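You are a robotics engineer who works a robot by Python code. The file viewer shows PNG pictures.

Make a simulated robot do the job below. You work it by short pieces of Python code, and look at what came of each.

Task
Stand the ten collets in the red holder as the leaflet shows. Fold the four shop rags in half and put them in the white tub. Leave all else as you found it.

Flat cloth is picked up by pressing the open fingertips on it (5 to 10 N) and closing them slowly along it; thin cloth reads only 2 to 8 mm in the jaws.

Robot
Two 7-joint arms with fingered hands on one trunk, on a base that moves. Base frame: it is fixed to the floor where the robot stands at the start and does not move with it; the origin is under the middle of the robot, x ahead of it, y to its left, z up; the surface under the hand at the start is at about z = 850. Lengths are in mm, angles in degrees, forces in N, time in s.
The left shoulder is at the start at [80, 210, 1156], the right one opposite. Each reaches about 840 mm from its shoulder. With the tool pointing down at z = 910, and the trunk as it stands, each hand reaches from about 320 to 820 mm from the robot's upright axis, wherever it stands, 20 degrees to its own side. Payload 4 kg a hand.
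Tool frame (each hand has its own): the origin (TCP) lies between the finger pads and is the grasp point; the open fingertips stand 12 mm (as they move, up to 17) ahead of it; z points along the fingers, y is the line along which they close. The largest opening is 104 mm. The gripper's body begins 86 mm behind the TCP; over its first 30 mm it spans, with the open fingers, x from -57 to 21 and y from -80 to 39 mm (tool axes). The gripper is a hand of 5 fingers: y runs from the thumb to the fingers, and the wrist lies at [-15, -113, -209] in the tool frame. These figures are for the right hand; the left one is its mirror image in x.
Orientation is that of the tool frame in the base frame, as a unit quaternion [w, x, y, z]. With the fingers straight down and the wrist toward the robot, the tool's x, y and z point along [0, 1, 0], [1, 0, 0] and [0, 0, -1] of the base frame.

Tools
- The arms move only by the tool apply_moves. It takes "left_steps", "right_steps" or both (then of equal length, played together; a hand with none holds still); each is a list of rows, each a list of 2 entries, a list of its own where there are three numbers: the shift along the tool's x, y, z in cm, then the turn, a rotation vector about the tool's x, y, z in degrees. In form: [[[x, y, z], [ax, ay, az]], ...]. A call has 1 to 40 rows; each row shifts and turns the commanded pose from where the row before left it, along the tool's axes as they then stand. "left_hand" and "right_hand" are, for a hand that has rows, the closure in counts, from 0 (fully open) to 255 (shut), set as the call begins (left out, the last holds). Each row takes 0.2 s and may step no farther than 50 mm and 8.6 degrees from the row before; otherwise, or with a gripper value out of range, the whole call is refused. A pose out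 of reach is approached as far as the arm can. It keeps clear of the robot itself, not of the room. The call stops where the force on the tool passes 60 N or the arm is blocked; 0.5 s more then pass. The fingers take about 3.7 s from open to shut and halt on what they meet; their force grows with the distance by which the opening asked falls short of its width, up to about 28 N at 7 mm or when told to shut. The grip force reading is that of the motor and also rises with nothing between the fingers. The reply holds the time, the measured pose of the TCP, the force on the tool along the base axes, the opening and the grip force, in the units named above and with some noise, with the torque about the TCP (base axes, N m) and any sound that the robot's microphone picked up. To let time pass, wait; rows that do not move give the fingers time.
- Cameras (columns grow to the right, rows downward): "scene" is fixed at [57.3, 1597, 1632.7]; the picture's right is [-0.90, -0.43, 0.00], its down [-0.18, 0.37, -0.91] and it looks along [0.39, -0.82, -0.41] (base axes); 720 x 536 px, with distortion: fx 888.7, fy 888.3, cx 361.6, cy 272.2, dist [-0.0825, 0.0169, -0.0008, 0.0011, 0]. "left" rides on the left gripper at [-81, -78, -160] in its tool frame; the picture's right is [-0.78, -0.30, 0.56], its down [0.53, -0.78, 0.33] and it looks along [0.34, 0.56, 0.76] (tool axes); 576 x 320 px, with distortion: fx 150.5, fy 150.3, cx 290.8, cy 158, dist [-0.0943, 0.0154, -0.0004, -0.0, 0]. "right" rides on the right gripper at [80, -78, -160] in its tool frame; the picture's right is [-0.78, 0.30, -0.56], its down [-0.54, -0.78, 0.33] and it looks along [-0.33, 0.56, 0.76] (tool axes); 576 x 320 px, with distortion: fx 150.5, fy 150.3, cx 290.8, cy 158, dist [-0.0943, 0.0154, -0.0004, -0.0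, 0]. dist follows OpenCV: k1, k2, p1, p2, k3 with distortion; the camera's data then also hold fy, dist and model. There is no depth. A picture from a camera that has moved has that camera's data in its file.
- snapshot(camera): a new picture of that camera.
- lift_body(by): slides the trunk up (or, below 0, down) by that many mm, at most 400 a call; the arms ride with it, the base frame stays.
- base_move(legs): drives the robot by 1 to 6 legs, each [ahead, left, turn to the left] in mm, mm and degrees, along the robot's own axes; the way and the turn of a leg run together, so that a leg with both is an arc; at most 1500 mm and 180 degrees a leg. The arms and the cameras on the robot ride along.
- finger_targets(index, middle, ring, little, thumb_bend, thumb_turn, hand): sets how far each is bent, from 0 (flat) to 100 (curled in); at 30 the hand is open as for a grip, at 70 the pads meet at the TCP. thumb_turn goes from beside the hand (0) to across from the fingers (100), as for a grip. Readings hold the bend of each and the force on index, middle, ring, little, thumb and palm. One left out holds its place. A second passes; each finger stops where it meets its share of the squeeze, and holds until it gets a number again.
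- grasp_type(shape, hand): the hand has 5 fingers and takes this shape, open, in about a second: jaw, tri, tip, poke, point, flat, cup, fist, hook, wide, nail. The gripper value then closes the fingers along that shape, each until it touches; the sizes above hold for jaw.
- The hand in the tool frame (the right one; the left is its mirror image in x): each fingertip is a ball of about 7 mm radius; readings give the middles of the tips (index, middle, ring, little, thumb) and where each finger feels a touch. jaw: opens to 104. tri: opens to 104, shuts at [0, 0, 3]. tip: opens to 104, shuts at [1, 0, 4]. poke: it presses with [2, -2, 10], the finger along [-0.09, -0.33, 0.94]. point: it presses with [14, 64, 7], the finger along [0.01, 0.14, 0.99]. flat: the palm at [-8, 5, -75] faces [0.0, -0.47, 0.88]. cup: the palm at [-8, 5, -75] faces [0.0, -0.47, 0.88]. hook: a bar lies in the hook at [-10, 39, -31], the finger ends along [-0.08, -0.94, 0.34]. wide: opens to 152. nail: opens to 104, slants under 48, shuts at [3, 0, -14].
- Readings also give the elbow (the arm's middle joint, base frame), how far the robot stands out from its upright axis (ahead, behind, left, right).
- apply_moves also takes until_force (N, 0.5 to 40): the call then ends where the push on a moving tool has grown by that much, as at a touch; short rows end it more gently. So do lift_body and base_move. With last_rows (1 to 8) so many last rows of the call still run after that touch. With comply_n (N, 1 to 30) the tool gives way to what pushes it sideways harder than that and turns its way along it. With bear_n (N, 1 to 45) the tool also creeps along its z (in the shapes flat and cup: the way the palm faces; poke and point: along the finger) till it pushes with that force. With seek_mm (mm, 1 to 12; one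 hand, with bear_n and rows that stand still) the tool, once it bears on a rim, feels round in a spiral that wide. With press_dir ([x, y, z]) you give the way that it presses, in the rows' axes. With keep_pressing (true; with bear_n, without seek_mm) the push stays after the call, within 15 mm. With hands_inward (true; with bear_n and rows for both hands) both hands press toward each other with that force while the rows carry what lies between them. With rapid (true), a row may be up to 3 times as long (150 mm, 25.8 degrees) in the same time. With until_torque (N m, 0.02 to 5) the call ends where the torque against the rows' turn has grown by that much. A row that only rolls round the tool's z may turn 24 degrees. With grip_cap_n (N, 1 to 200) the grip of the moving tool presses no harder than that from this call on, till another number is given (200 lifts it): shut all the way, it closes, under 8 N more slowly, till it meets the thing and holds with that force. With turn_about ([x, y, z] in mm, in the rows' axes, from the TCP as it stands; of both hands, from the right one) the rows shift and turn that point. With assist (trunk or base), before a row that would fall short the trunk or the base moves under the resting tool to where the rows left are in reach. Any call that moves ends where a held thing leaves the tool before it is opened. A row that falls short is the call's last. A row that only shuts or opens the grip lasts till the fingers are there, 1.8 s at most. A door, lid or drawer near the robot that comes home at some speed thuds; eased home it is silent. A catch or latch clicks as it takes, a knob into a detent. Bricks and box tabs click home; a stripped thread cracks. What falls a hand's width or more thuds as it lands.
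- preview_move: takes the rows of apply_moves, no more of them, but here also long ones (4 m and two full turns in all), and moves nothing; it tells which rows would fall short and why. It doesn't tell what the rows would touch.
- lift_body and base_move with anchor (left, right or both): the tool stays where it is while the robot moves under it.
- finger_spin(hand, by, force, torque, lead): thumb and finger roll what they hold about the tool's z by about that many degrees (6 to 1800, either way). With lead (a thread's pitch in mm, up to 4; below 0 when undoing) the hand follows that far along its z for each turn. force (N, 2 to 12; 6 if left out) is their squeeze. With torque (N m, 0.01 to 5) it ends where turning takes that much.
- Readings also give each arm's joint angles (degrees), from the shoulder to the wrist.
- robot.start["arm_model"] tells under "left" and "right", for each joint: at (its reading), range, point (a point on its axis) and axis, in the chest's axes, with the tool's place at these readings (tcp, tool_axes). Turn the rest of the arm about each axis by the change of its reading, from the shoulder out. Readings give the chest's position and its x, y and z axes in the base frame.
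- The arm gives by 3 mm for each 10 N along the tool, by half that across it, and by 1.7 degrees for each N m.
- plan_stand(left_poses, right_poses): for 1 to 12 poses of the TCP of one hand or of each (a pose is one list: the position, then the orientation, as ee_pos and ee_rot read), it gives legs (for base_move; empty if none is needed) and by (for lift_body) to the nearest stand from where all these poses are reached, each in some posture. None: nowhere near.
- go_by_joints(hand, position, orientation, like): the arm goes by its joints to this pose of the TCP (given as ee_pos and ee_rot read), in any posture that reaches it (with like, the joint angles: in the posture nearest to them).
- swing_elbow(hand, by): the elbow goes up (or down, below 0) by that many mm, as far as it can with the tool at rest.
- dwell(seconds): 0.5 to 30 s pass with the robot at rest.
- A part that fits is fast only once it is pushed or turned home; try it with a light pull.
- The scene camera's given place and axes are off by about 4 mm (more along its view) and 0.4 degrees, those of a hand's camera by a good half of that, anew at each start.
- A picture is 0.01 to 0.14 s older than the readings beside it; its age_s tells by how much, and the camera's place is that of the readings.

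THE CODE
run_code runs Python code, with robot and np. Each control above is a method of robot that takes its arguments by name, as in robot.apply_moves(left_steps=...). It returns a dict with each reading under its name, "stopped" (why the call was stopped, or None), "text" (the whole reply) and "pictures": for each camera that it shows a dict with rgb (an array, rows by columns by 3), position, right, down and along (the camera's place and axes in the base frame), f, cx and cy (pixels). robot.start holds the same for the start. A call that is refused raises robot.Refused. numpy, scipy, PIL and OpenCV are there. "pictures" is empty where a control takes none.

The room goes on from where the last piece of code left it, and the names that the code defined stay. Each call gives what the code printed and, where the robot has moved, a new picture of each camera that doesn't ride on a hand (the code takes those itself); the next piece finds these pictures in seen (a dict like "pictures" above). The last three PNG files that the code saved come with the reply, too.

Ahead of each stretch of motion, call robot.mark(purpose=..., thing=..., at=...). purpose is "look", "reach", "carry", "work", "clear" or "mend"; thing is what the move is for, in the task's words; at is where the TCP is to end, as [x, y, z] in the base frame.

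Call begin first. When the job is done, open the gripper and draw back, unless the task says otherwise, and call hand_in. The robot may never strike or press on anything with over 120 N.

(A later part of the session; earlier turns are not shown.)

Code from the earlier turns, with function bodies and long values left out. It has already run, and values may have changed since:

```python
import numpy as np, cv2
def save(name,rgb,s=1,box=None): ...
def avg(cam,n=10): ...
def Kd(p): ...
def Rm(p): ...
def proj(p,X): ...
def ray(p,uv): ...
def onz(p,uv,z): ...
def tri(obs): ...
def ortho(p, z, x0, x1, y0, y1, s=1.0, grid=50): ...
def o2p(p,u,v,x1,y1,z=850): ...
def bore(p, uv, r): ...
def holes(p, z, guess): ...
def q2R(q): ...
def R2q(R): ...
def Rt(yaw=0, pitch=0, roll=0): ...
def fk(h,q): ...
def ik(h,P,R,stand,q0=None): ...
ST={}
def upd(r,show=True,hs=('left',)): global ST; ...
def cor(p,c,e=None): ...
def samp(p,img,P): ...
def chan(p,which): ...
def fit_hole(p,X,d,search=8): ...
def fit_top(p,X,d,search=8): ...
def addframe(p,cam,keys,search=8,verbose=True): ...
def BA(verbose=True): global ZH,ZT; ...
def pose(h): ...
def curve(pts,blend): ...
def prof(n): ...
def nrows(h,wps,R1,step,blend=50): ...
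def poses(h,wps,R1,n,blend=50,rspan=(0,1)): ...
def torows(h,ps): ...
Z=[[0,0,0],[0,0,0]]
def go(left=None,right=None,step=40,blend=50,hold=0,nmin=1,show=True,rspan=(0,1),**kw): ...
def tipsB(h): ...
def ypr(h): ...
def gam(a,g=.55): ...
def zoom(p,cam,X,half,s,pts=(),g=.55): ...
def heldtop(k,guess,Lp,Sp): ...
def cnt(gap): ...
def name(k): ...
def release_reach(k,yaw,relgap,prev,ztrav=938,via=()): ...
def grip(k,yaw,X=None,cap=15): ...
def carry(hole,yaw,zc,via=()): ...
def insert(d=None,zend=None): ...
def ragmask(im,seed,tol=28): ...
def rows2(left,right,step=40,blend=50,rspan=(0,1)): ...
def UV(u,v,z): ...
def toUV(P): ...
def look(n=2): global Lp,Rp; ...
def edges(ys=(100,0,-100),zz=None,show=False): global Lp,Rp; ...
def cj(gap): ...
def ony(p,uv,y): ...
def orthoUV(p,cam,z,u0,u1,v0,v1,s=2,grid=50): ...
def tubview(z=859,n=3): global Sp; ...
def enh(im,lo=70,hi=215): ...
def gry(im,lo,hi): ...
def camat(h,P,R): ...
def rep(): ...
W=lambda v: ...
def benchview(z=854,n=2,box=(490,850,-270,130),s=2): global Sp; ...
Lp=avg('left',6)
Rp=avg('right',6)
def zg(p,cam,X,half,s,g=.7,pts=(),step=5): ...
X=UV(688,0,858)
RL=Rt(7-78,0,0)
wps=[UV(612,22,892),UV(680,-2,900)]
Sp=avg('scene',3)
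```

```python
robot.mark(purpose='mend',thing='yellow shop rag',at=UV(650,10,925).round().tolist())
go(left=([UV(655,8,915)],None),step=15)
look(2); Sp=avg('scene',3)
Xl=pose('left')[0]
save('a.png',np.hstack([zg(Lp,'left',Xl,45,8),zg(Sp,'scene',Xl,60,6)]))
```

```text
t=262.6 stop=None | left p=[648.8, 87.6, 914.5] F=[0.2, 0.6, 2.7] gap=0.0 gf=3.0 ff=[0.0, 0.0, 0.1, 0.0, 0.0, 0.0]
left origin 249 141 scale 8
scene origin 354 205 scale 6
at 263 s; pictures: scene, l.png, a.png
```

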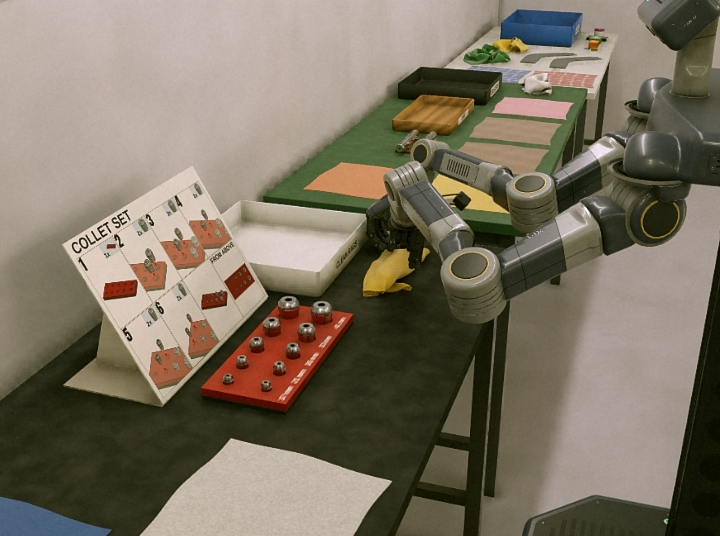

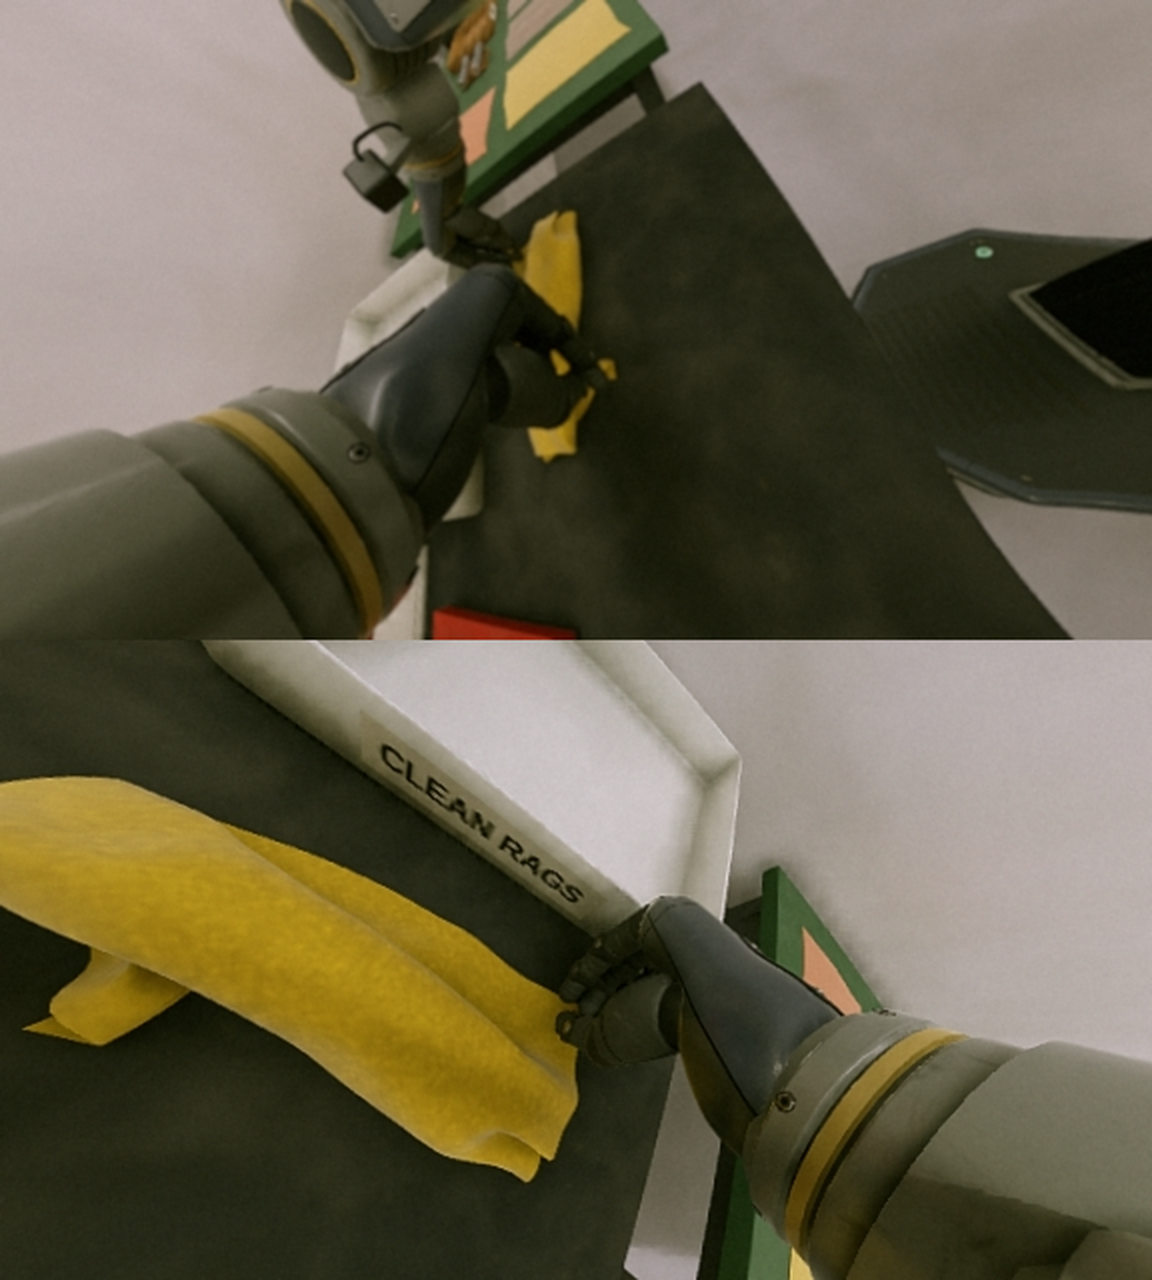

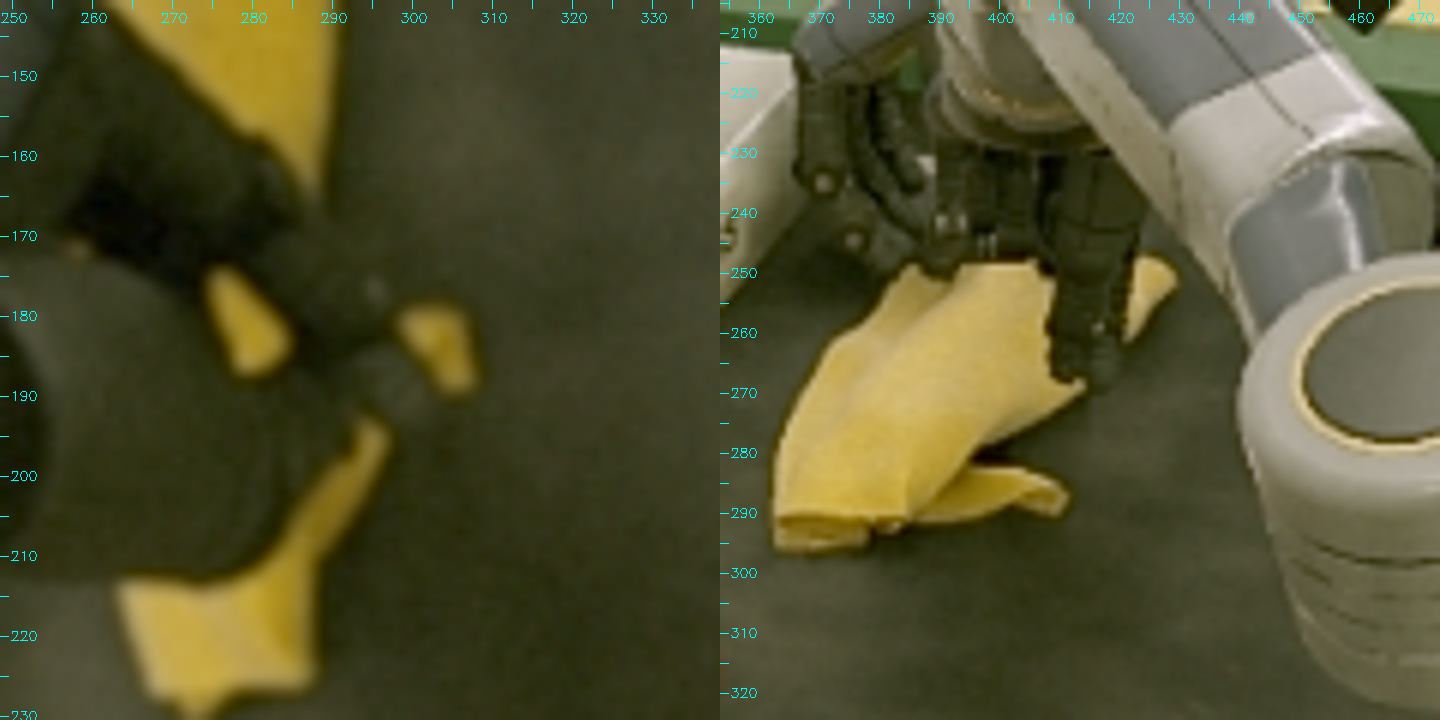

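```python
Rp=avg('right',5); Sp=avg('scene',8)
pts=[UV(u,v,852.5) for u in(660,680,700) for v in(-20,0,20)]
save('a.png',np.hstack([zg(Rp,'right',UV(688,-12,858),50,7,pts=pts),zg(Sp,'scene',X,25,14,pts=pts)]))
save('b.png',np.hstack([orthoUV(Rp,'right',z,640,740,-60,40,6,20) for z in(853,865)]))
```

```text
right origin 13 121 scale 7
scene origin 374 262 scale 14
at 263 s; pictures: a.png, b.png
```

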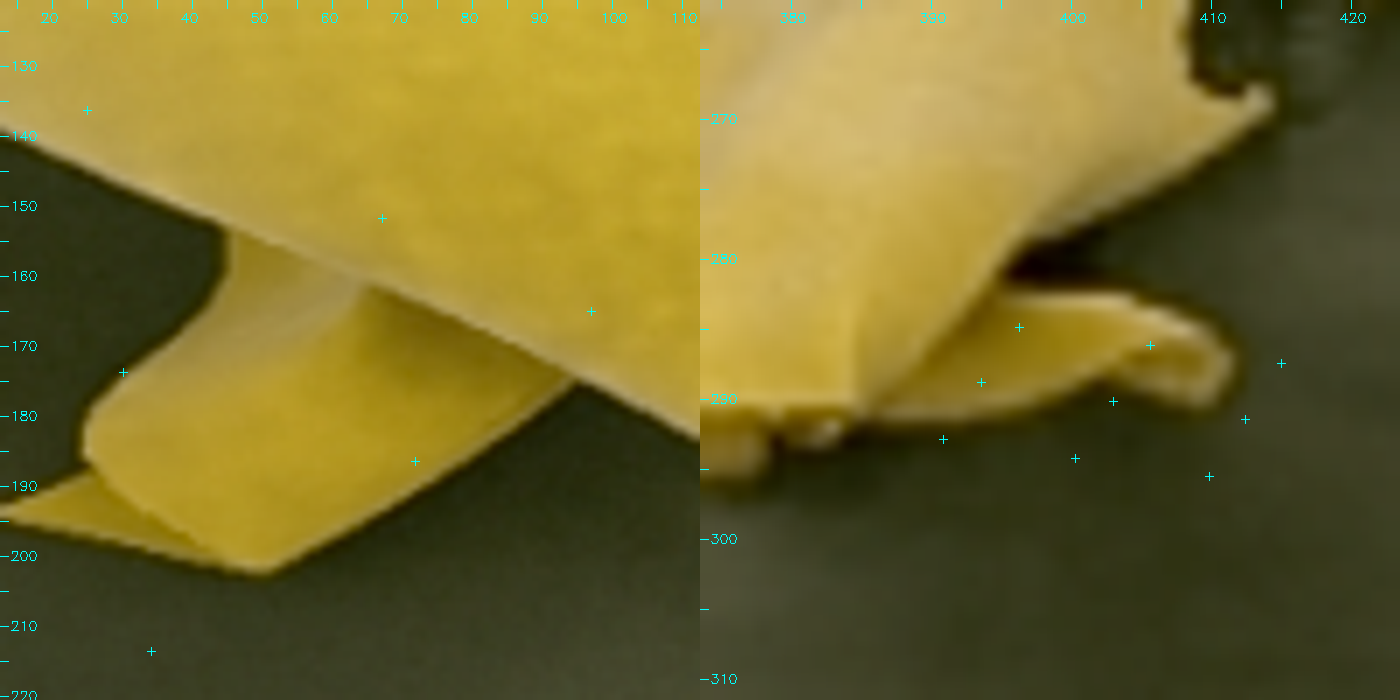

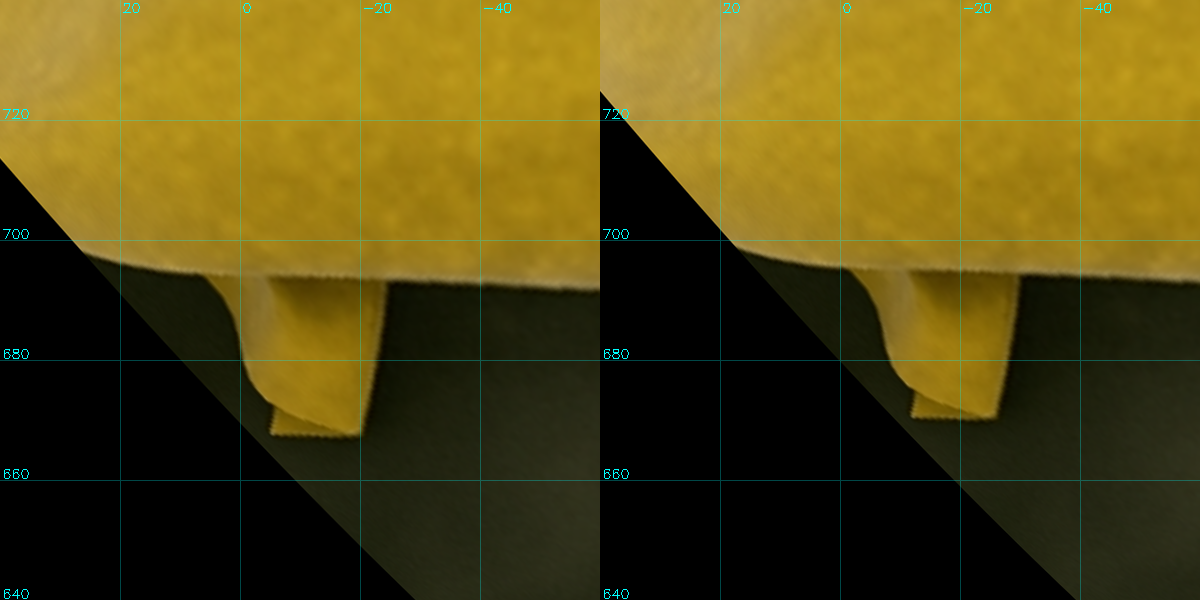

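```python
robot.mark(purpose='mend',thing='yellow shop rag',at=UV(680,-11,863).round().tolist())
upd(robot.grasp_type(shape='tri',hand='left'))
RL=Rt(7-88,0,0)
go(left=([UV(675,-8,905),UV(680,-11,888),UV(680,-11,866)],RL),step=7,blend=15,hold=2,rspan=(0,.6),left_hand=cj(32))
print([toUV(t).round(0).tolist() for t in tipsB('left')[[0,1,4]]])
look(2); Sp=avg('scene',3)
save('a.png',np.hstack([zg(Lp,'left',X,45,8),zg(Sp,'scene',X,45,8)]))
```

```text
t=263.5 stop=None | left p=[648.7, 87.9, 915.0] F=[0.6, 1.5, 2.4] gap=97.6 gf=0.0 ff=[0.0, 0.0, 0.0, 0.1, 0.0, 0.0]
t=266.4 stop=None | left p=[676.3, 71.6, 865.6] F=[-0.8, 0.0, 3.7] gap=29.9 gf=0.0 ff=[0.1, 0.0, 0.1, 0.0, 0.1, 0.1]
[[672.0, -34.0, 862.0], [689.0, -34.0, 861.0], [679.0, 12.0, 862.0]]
left origin 250 153 scale 8
scene origin 354 242 scale 8
at 266 s; pictures: scene, l.png, a.png
```

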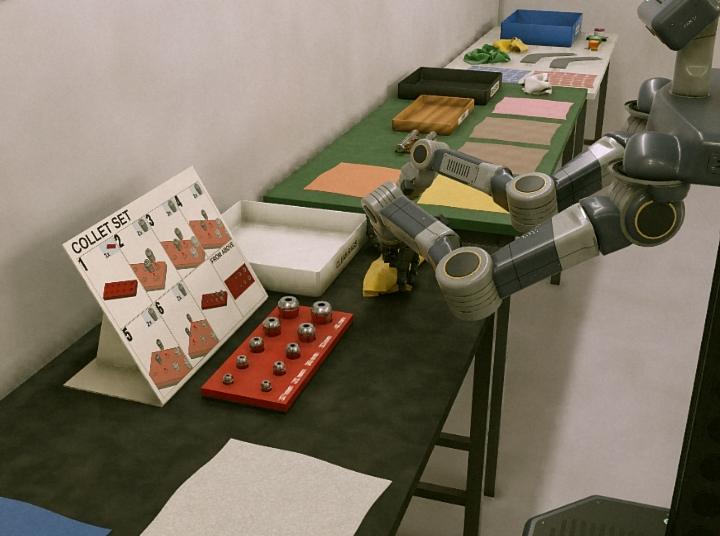

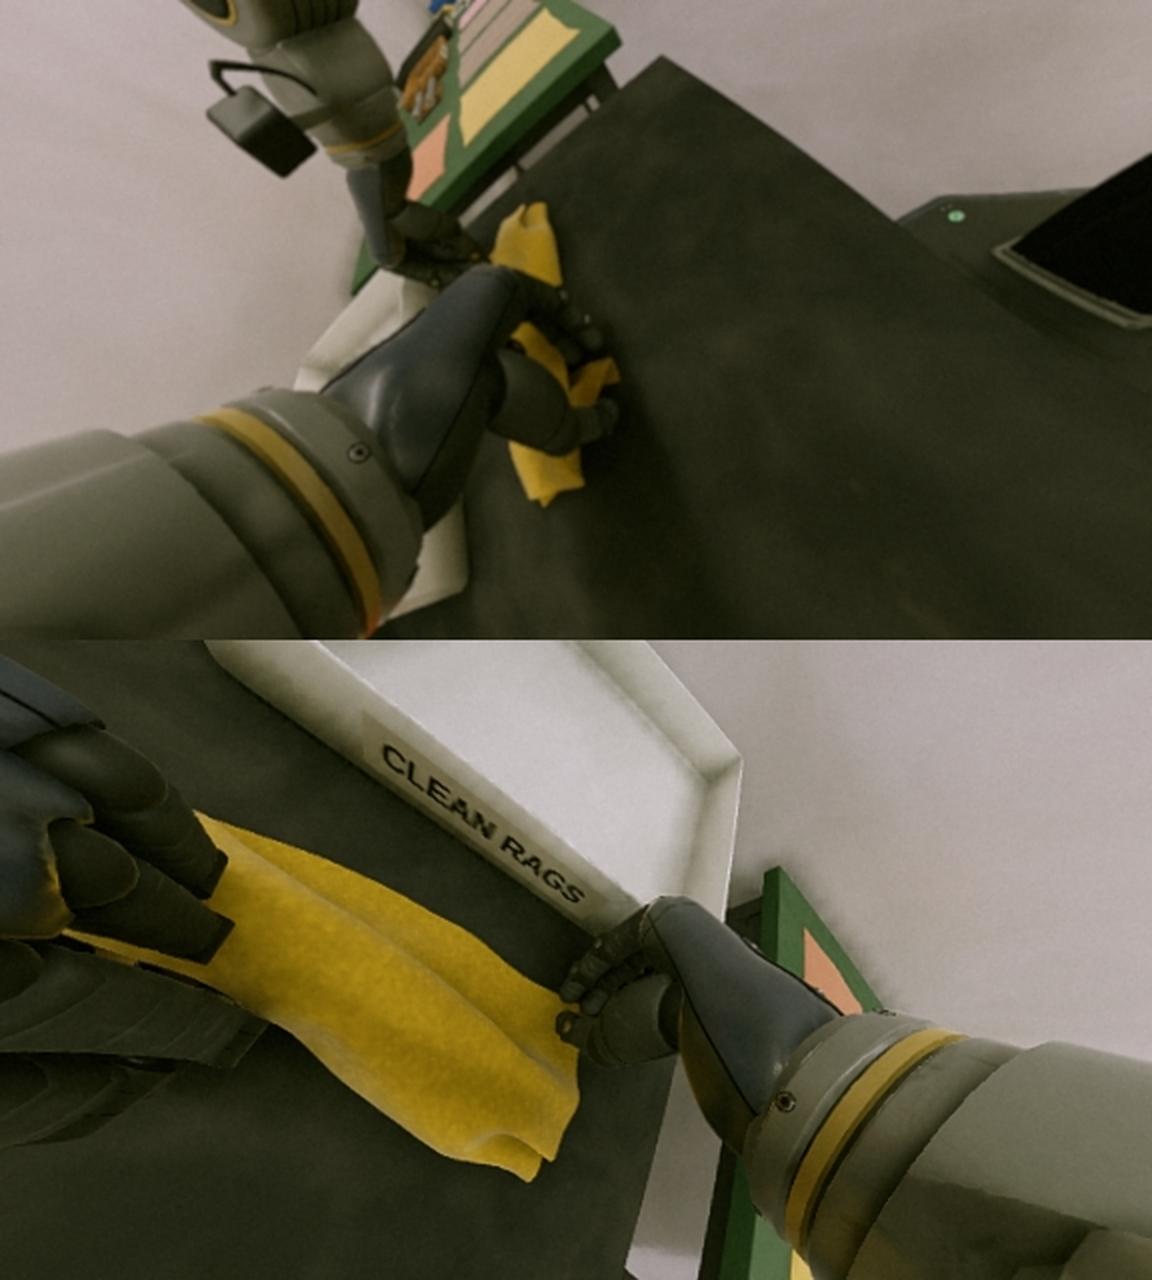

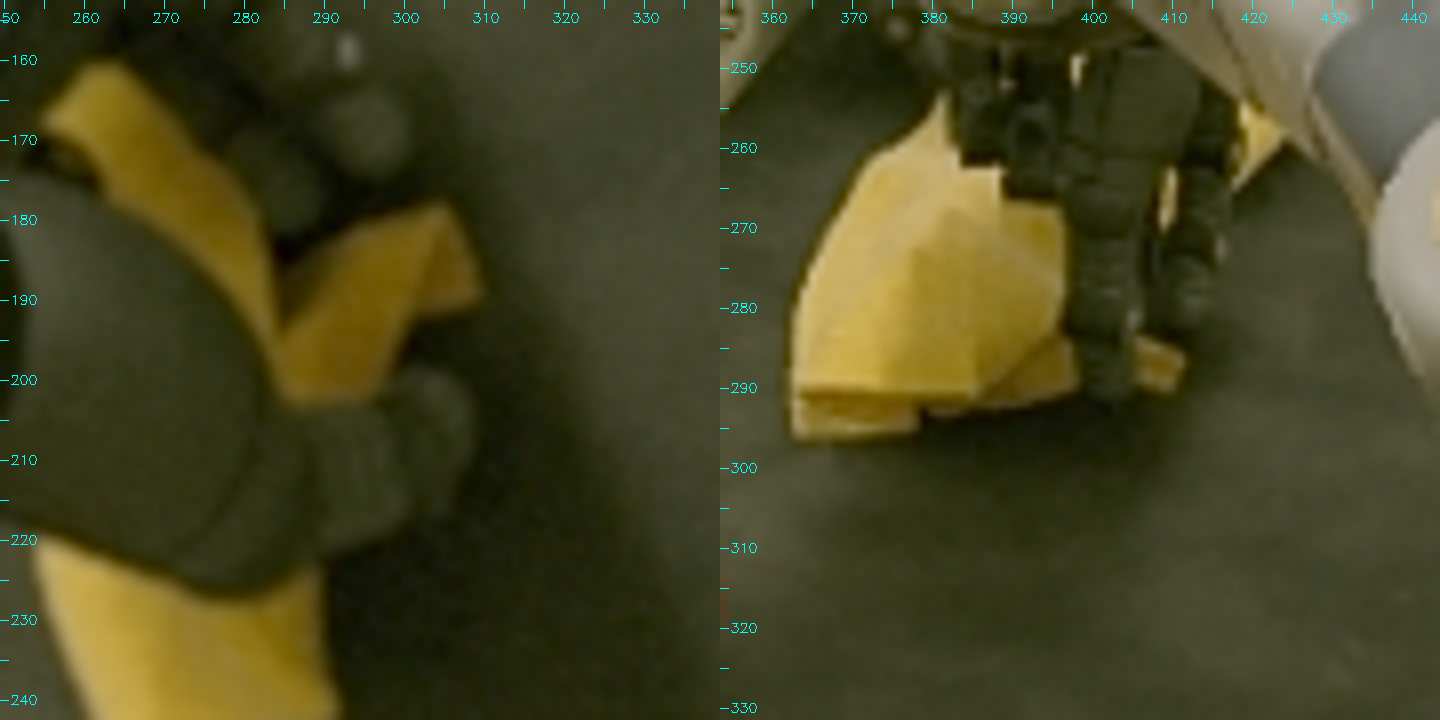

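```python
upd(robot.apply_moves(left_steps=[[[0.3,0,0.2],[0,0,0]],[[0,0,0.2],[0,0,0]]]))
upd(robot.apply_moves(left_steps=[Z]*8,left_hand=255))
print([toUV(t).round(0).tolist() for t in tipsB('left')[[0,1,4]]],ST['left_bend'])
look(2); Sp=avg('scene',3)
save('a.png',np.hstack([zg(Lp,'left',X,45,8),zg(Sp,'scene',X,45,8)]))
```

```text
t=267.2 stop=None | left p=[679.4, 71.4, 862.5] F=[-1.3, 0.6, 4.9] gap=30.2 gf=0.1 ff=[0.0, 0.1, 0.0, 0.0, 1.3, 0.0]
t=270.5 stop=None | left p=[679.2, 71.1, 863.4] F=[-0.3, 0.1, 6.8] gap=0.0 gf=28.1 ff=[0.1, 0.0, 0.1, 0.0, 0.0, 0.0]
[[672.0, -14.0, 860.0], [692.0, -18.0, 859.0], [683.0, -2.0, 861.0]] [70.0, 70.0, 100.0, 100.0, 69.0, 100.0]
left origin 251 152 scale 8
scene origin 354 242 scale 8
at 271 s; pictures: scene, l.png, a.png
```

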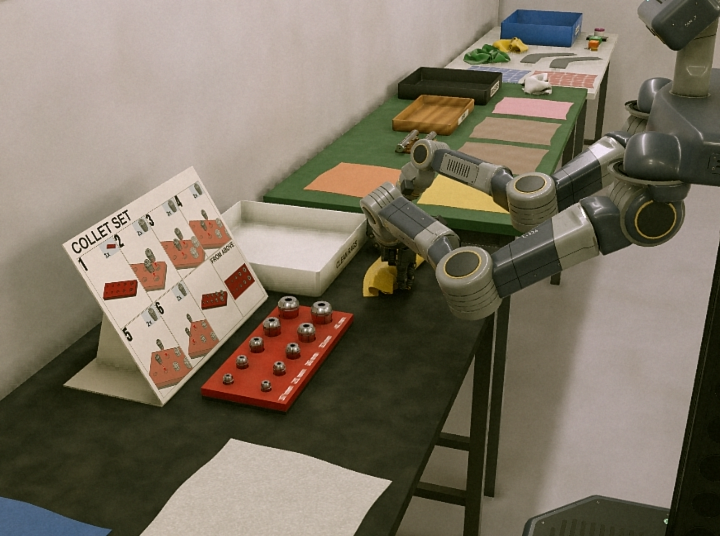

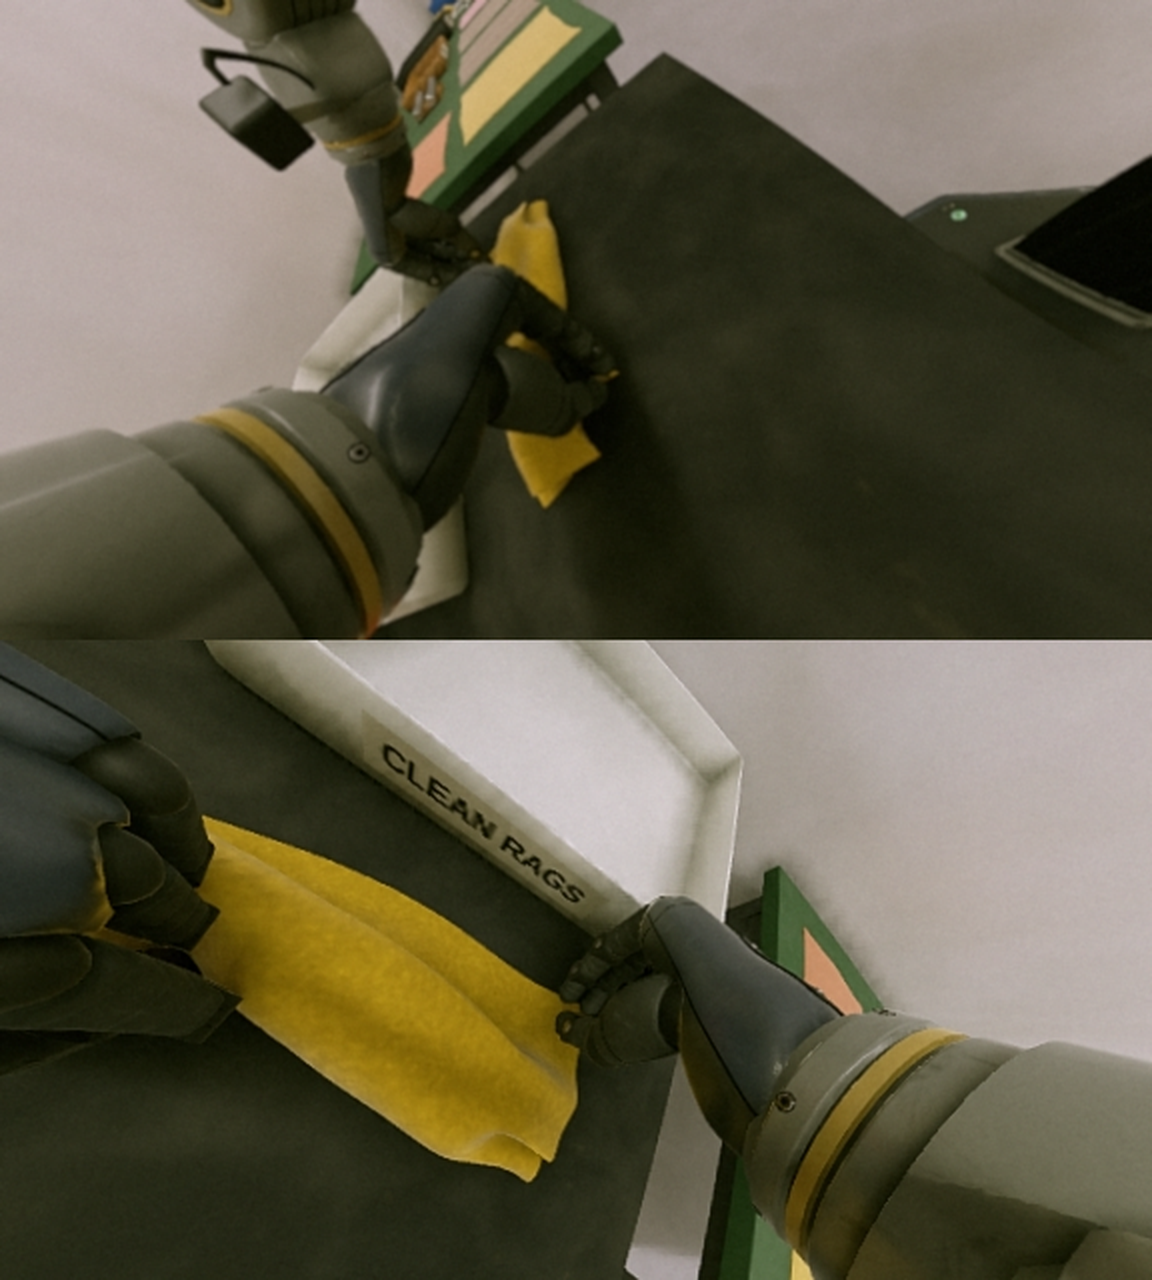

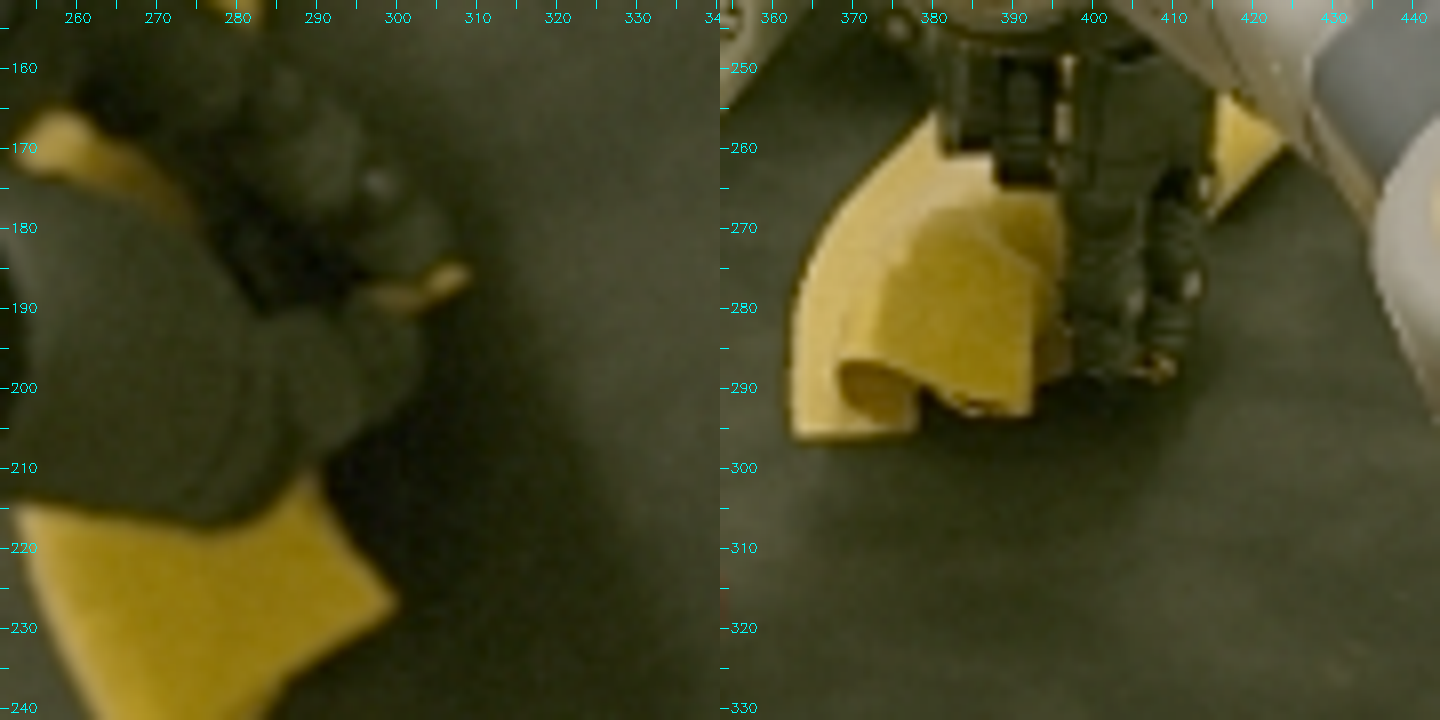

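```python
robot.mark(purpose='mend',thing='yellow shop rag',at=UV(630,10,940).round().tolist())
go(left=([UV(630,10,940)],None),step=18)
look(2); Sp=avg('scene',3)
Xl=pose('left')[0]
save('a.png',np.hstack([zg(Lp,'left',Xl,45,8),zg(Sp,'scene',Xl+[40,0,-40],72,5)]))
```

```text
t=272.3 stop=None | left p=[623.8, 88.0, 938.7] F=[-0.4, -0.7, 2.1] gap=0.0 gf=28.4 ff=[0.0, 0.0, 0.1, 0.1, 0.0, 0.0]
left origin 250 141 scale 8
scene origin 335 199 scale 5
at 273 s; pictures: scene, l.png, a.png
```

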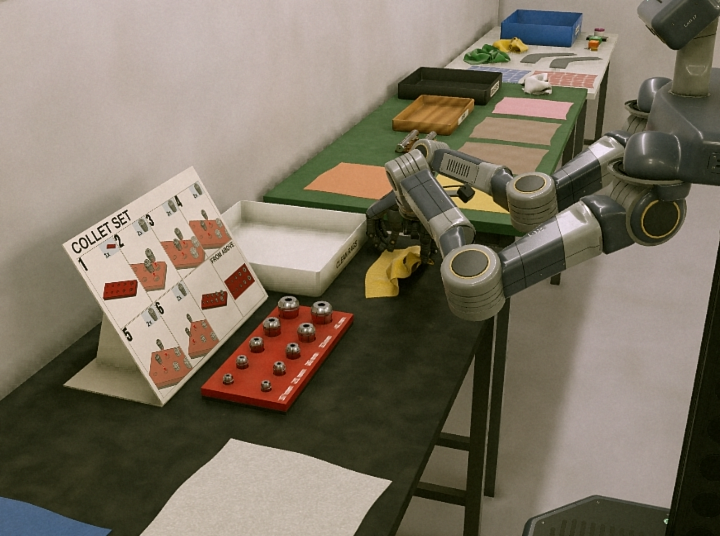

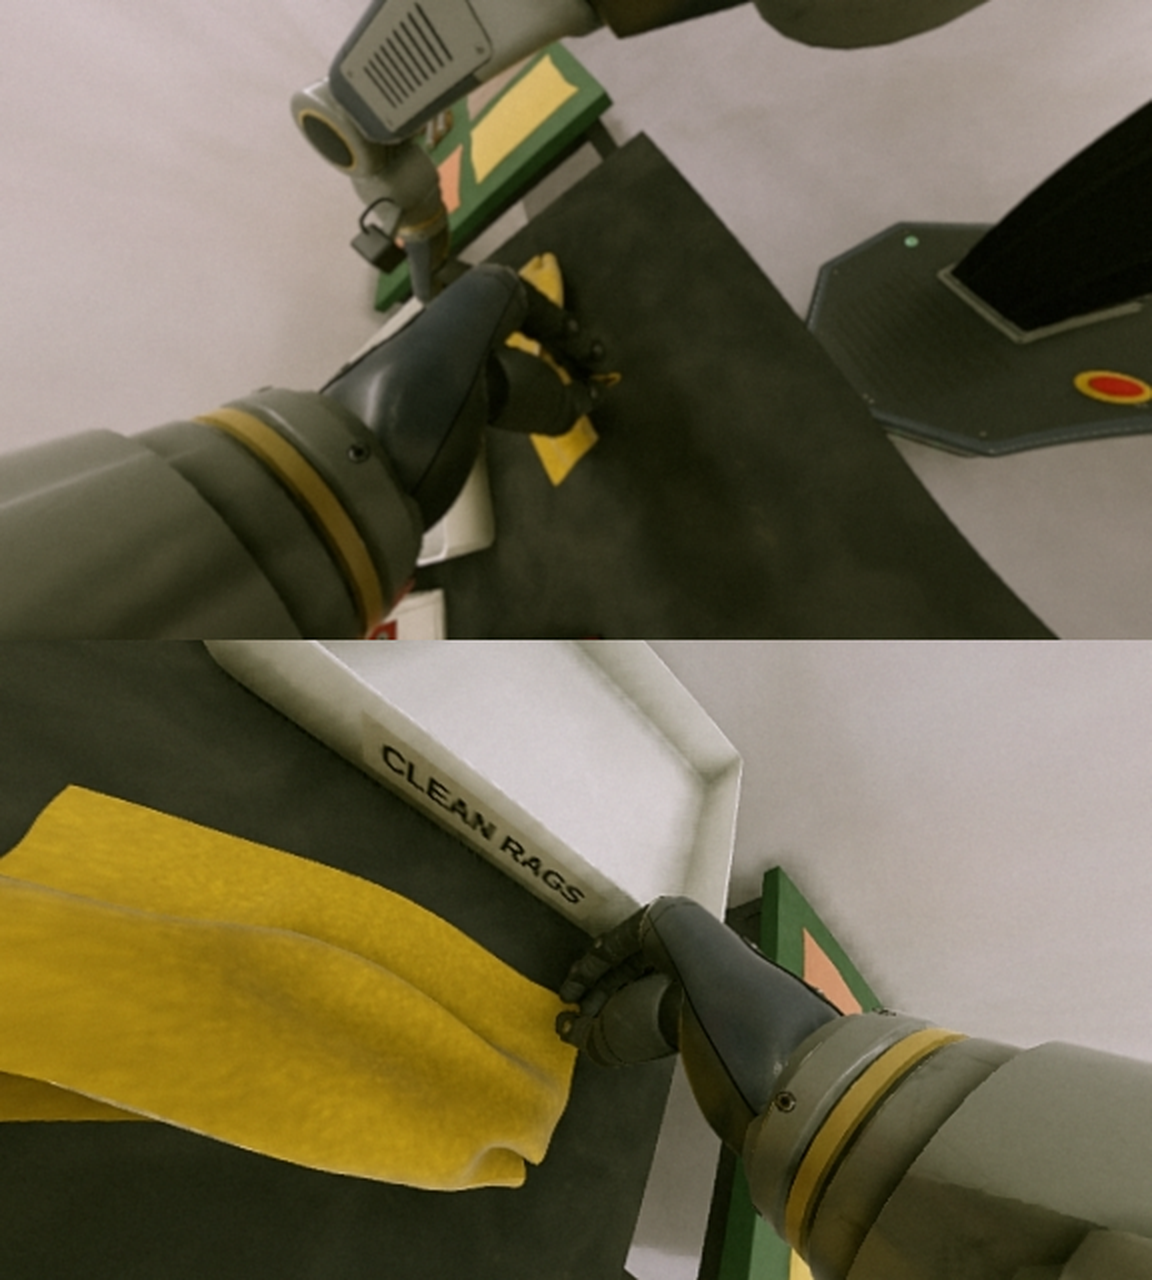

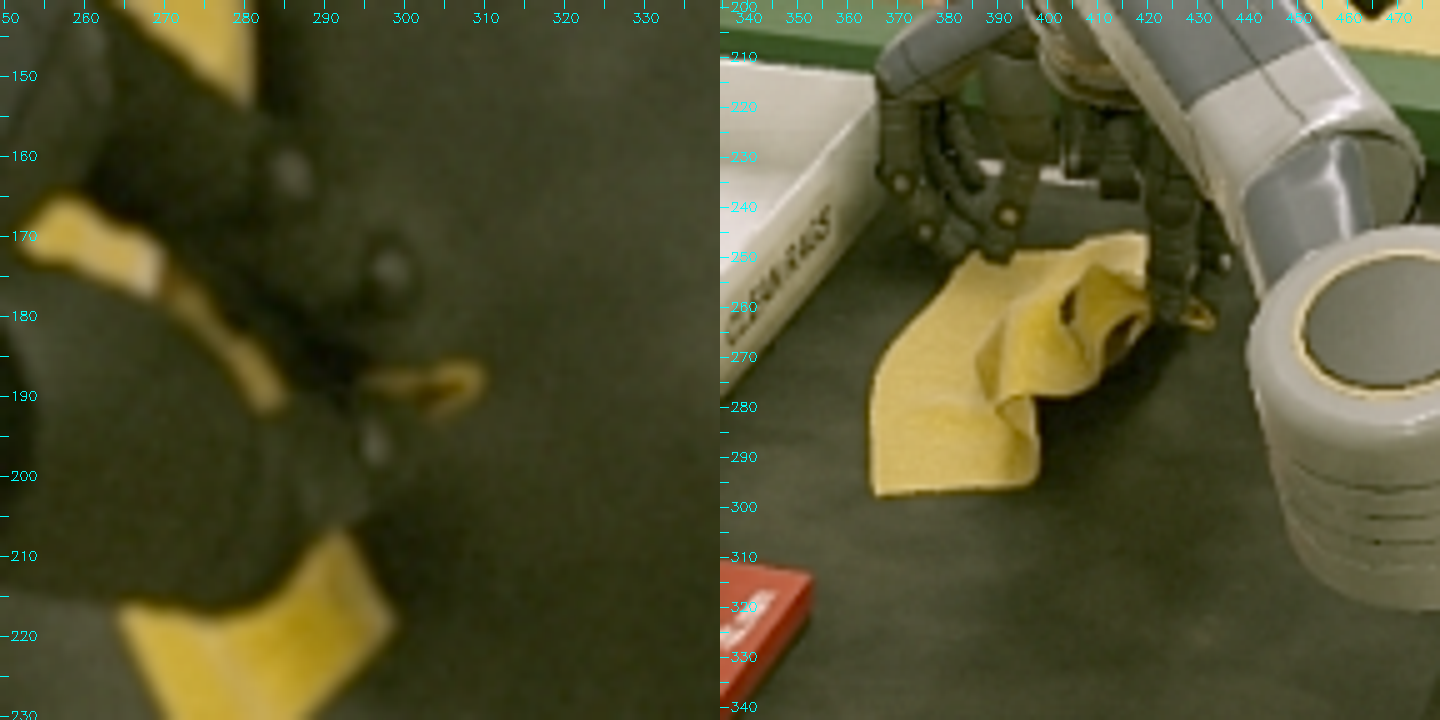

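```python
L=([UV(600,20,1020),UV(640,25,1165)],Rt(7-20,45,0))
R=([UV(765,-190,920),UV(640,-270,990)],Rt(7+25,20,0))
a=rows2(L,R,step=30,blend=60,rspan=(.15,1)); print(len(a['left_steps']))
pv=robot.preview_move(**a); print(pv['text'][:900])
print(ST['right_joint angles'],ST['left_joint angles'])
am=robot.start['arm_model']
for h in('left','right'): print(h,[(j['at'],j['range']) for j in am[h]['joints']] if 'joints' in am[h] else am[h])
```

```text
14
every row is in reach
left fingertips at the last pose, as now bent (base frame): [[634.0, 91.0, 1163.0], [641.0, 109.0, 1166.0], [589.0, 138.0, 1208.0], [588.0, 150.0, 1211.0], [628.0, 105.0, 1156.0]]
right fingertips at the last pose, as now bent (base frame): [[673.0, -181.0, 988.0], [682.0, -195.0, 987.0], [691.0, -210.0, 991.0], [697.0, -224.0, 1003.0], [661.0, -196.0, 981.0]]
[-40.5, 72.6, 82.2, 73.6, -53.5, -65.6, -35.8] [30.3, 72.4, -71.7, 85.4, 92.6, -76.2, -37.5]
left {'at': [80.76, 79.0, -49.83, 111.62, 77.45, -97.32, 21.09], 'range': [[-107.0, 107.0], [-66.0, 124.0], [-147.0, 147.0], [2.0, 147.0], [-164.0, 164.0], [-115.0, 115.0], [-172.0, 172.0]], 'point': [[77.4, 207.9, 70.6], [77.6, 208.0, 0.6], [91.8, 295.2, -16.4], [109.5, 498.8, -68.7], [164.3, 446.3, -6.5], [298.9, 373.0, 128.0], [341.2, 373.1, 72.3]], 'axis': [[-0.0021, -0.0017, 1.0], [0.987, -0.1606, 0.0018], [-0.158, -0.9692, 0.1888], [0.6149, -0.2462, -0.7492], [-0.6601, 0.3593, -0.6597], [-0.2877, -0.9322, -0.2198], [-0.6041, -0.0014, 0.7969]], 'slides': [False, False, False, False, False, False, False], 'tcp': [413.0, 358.4, -80.9], 'tool_axes': [[0.0011, 1.0, 0.0026], [1.0, -0.0011, 0.0029], [0.0029, 0.0026, -1.0]]}
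right {'at': [-61.81, 79.1, 51.34, 101.24, -65.3, -97.18, -25.6], 'range': [[-107.0, 107.0], [-66.0, 124.0], [-147.0, 147.0], [2.0, 147.0], [-164.0, 164.0], [-115.0, 115.0], [-172.0, 172.0]], 'point': [[77.4, -212.1, 69.9], [77.6, -212.0, -0.1], [119.4, -134.1, -16.9], [202.0, 53.0, -68.4], [251.3, -4.1, -5.7], [381.4, -91.7, 124.6], [423.7, -91.6, 68.9]], 'axis': [[0.0021, 0.0017, -1.0], [0.8814, -0.4724, 0.001], [0.4643, 0.8658, -0.1866], [0.4825, -0.4239, -0.7665], [0.638, -0.4295, 0.6391], [-0.3436, -0.9016, -0.2628], [0.604, 0.0022, -0.797]], 'slides': [False, False, False, False, False, False, False], 'tcp': [495.5, -76.2, -84.2], 'tool_axes': [[-0.0009, 1.0, 0.002], [1.0, 0.0009, 0.0027], [0.0027, 0.002, -1.0]]}
at 273 s; pictures: scene
```

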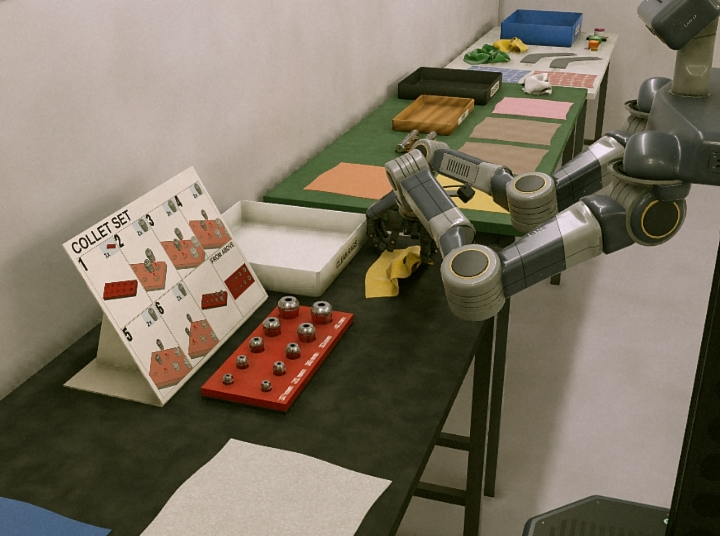

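```python
robot.mark(purpose='mend',thing='yellow shop rag',at=UV(640,25,1165).round().tolist())
a=rows2(L,R,step=25,blend=60,rspan=(.15,1))
upd(robot.apply_moves(**a,right_hand=cj(60)),hs=('left','right'))
look(3); Sp=avg('scene',4)
save('b.png',zoom(Sp,'scene',UV(660,-20,1000),130,4,[],.8))
print(ST['right_joint angles'],ST['left_joint angles'],toUV(ST['right_elbow']),toUV(ST['left_elbow']))
```

```text
t=276.7 stop=None | left p=[632.2, 102.2, 1164.9] F=[0.7, 1.0, 3.3] gap=0.0 gf=28.0 ff=[0.0, 0.1, 0.0, 0.1, 0.0, 0.1] | right p=[667.8, -191.4, 987.0] F=[-1.0, -0.5, 0.3] gap=60.8 gf=0.0 ff=[0.0, 0.0, 0.0, 0.1, 0.1, 0.0]
[-28.8, 78.8, 85.1, 114.4, -24.0, -111.6, -93.1] [33.4, 76.4, -59.9, 128.2, 23.1, -80.6, 55.8] [ 476.80535222  -63.58188494 1097.        ] [ 464.69367003  371.13446759 1077.        ]
at 280 s; pictures: scene, l.png, b.png
```

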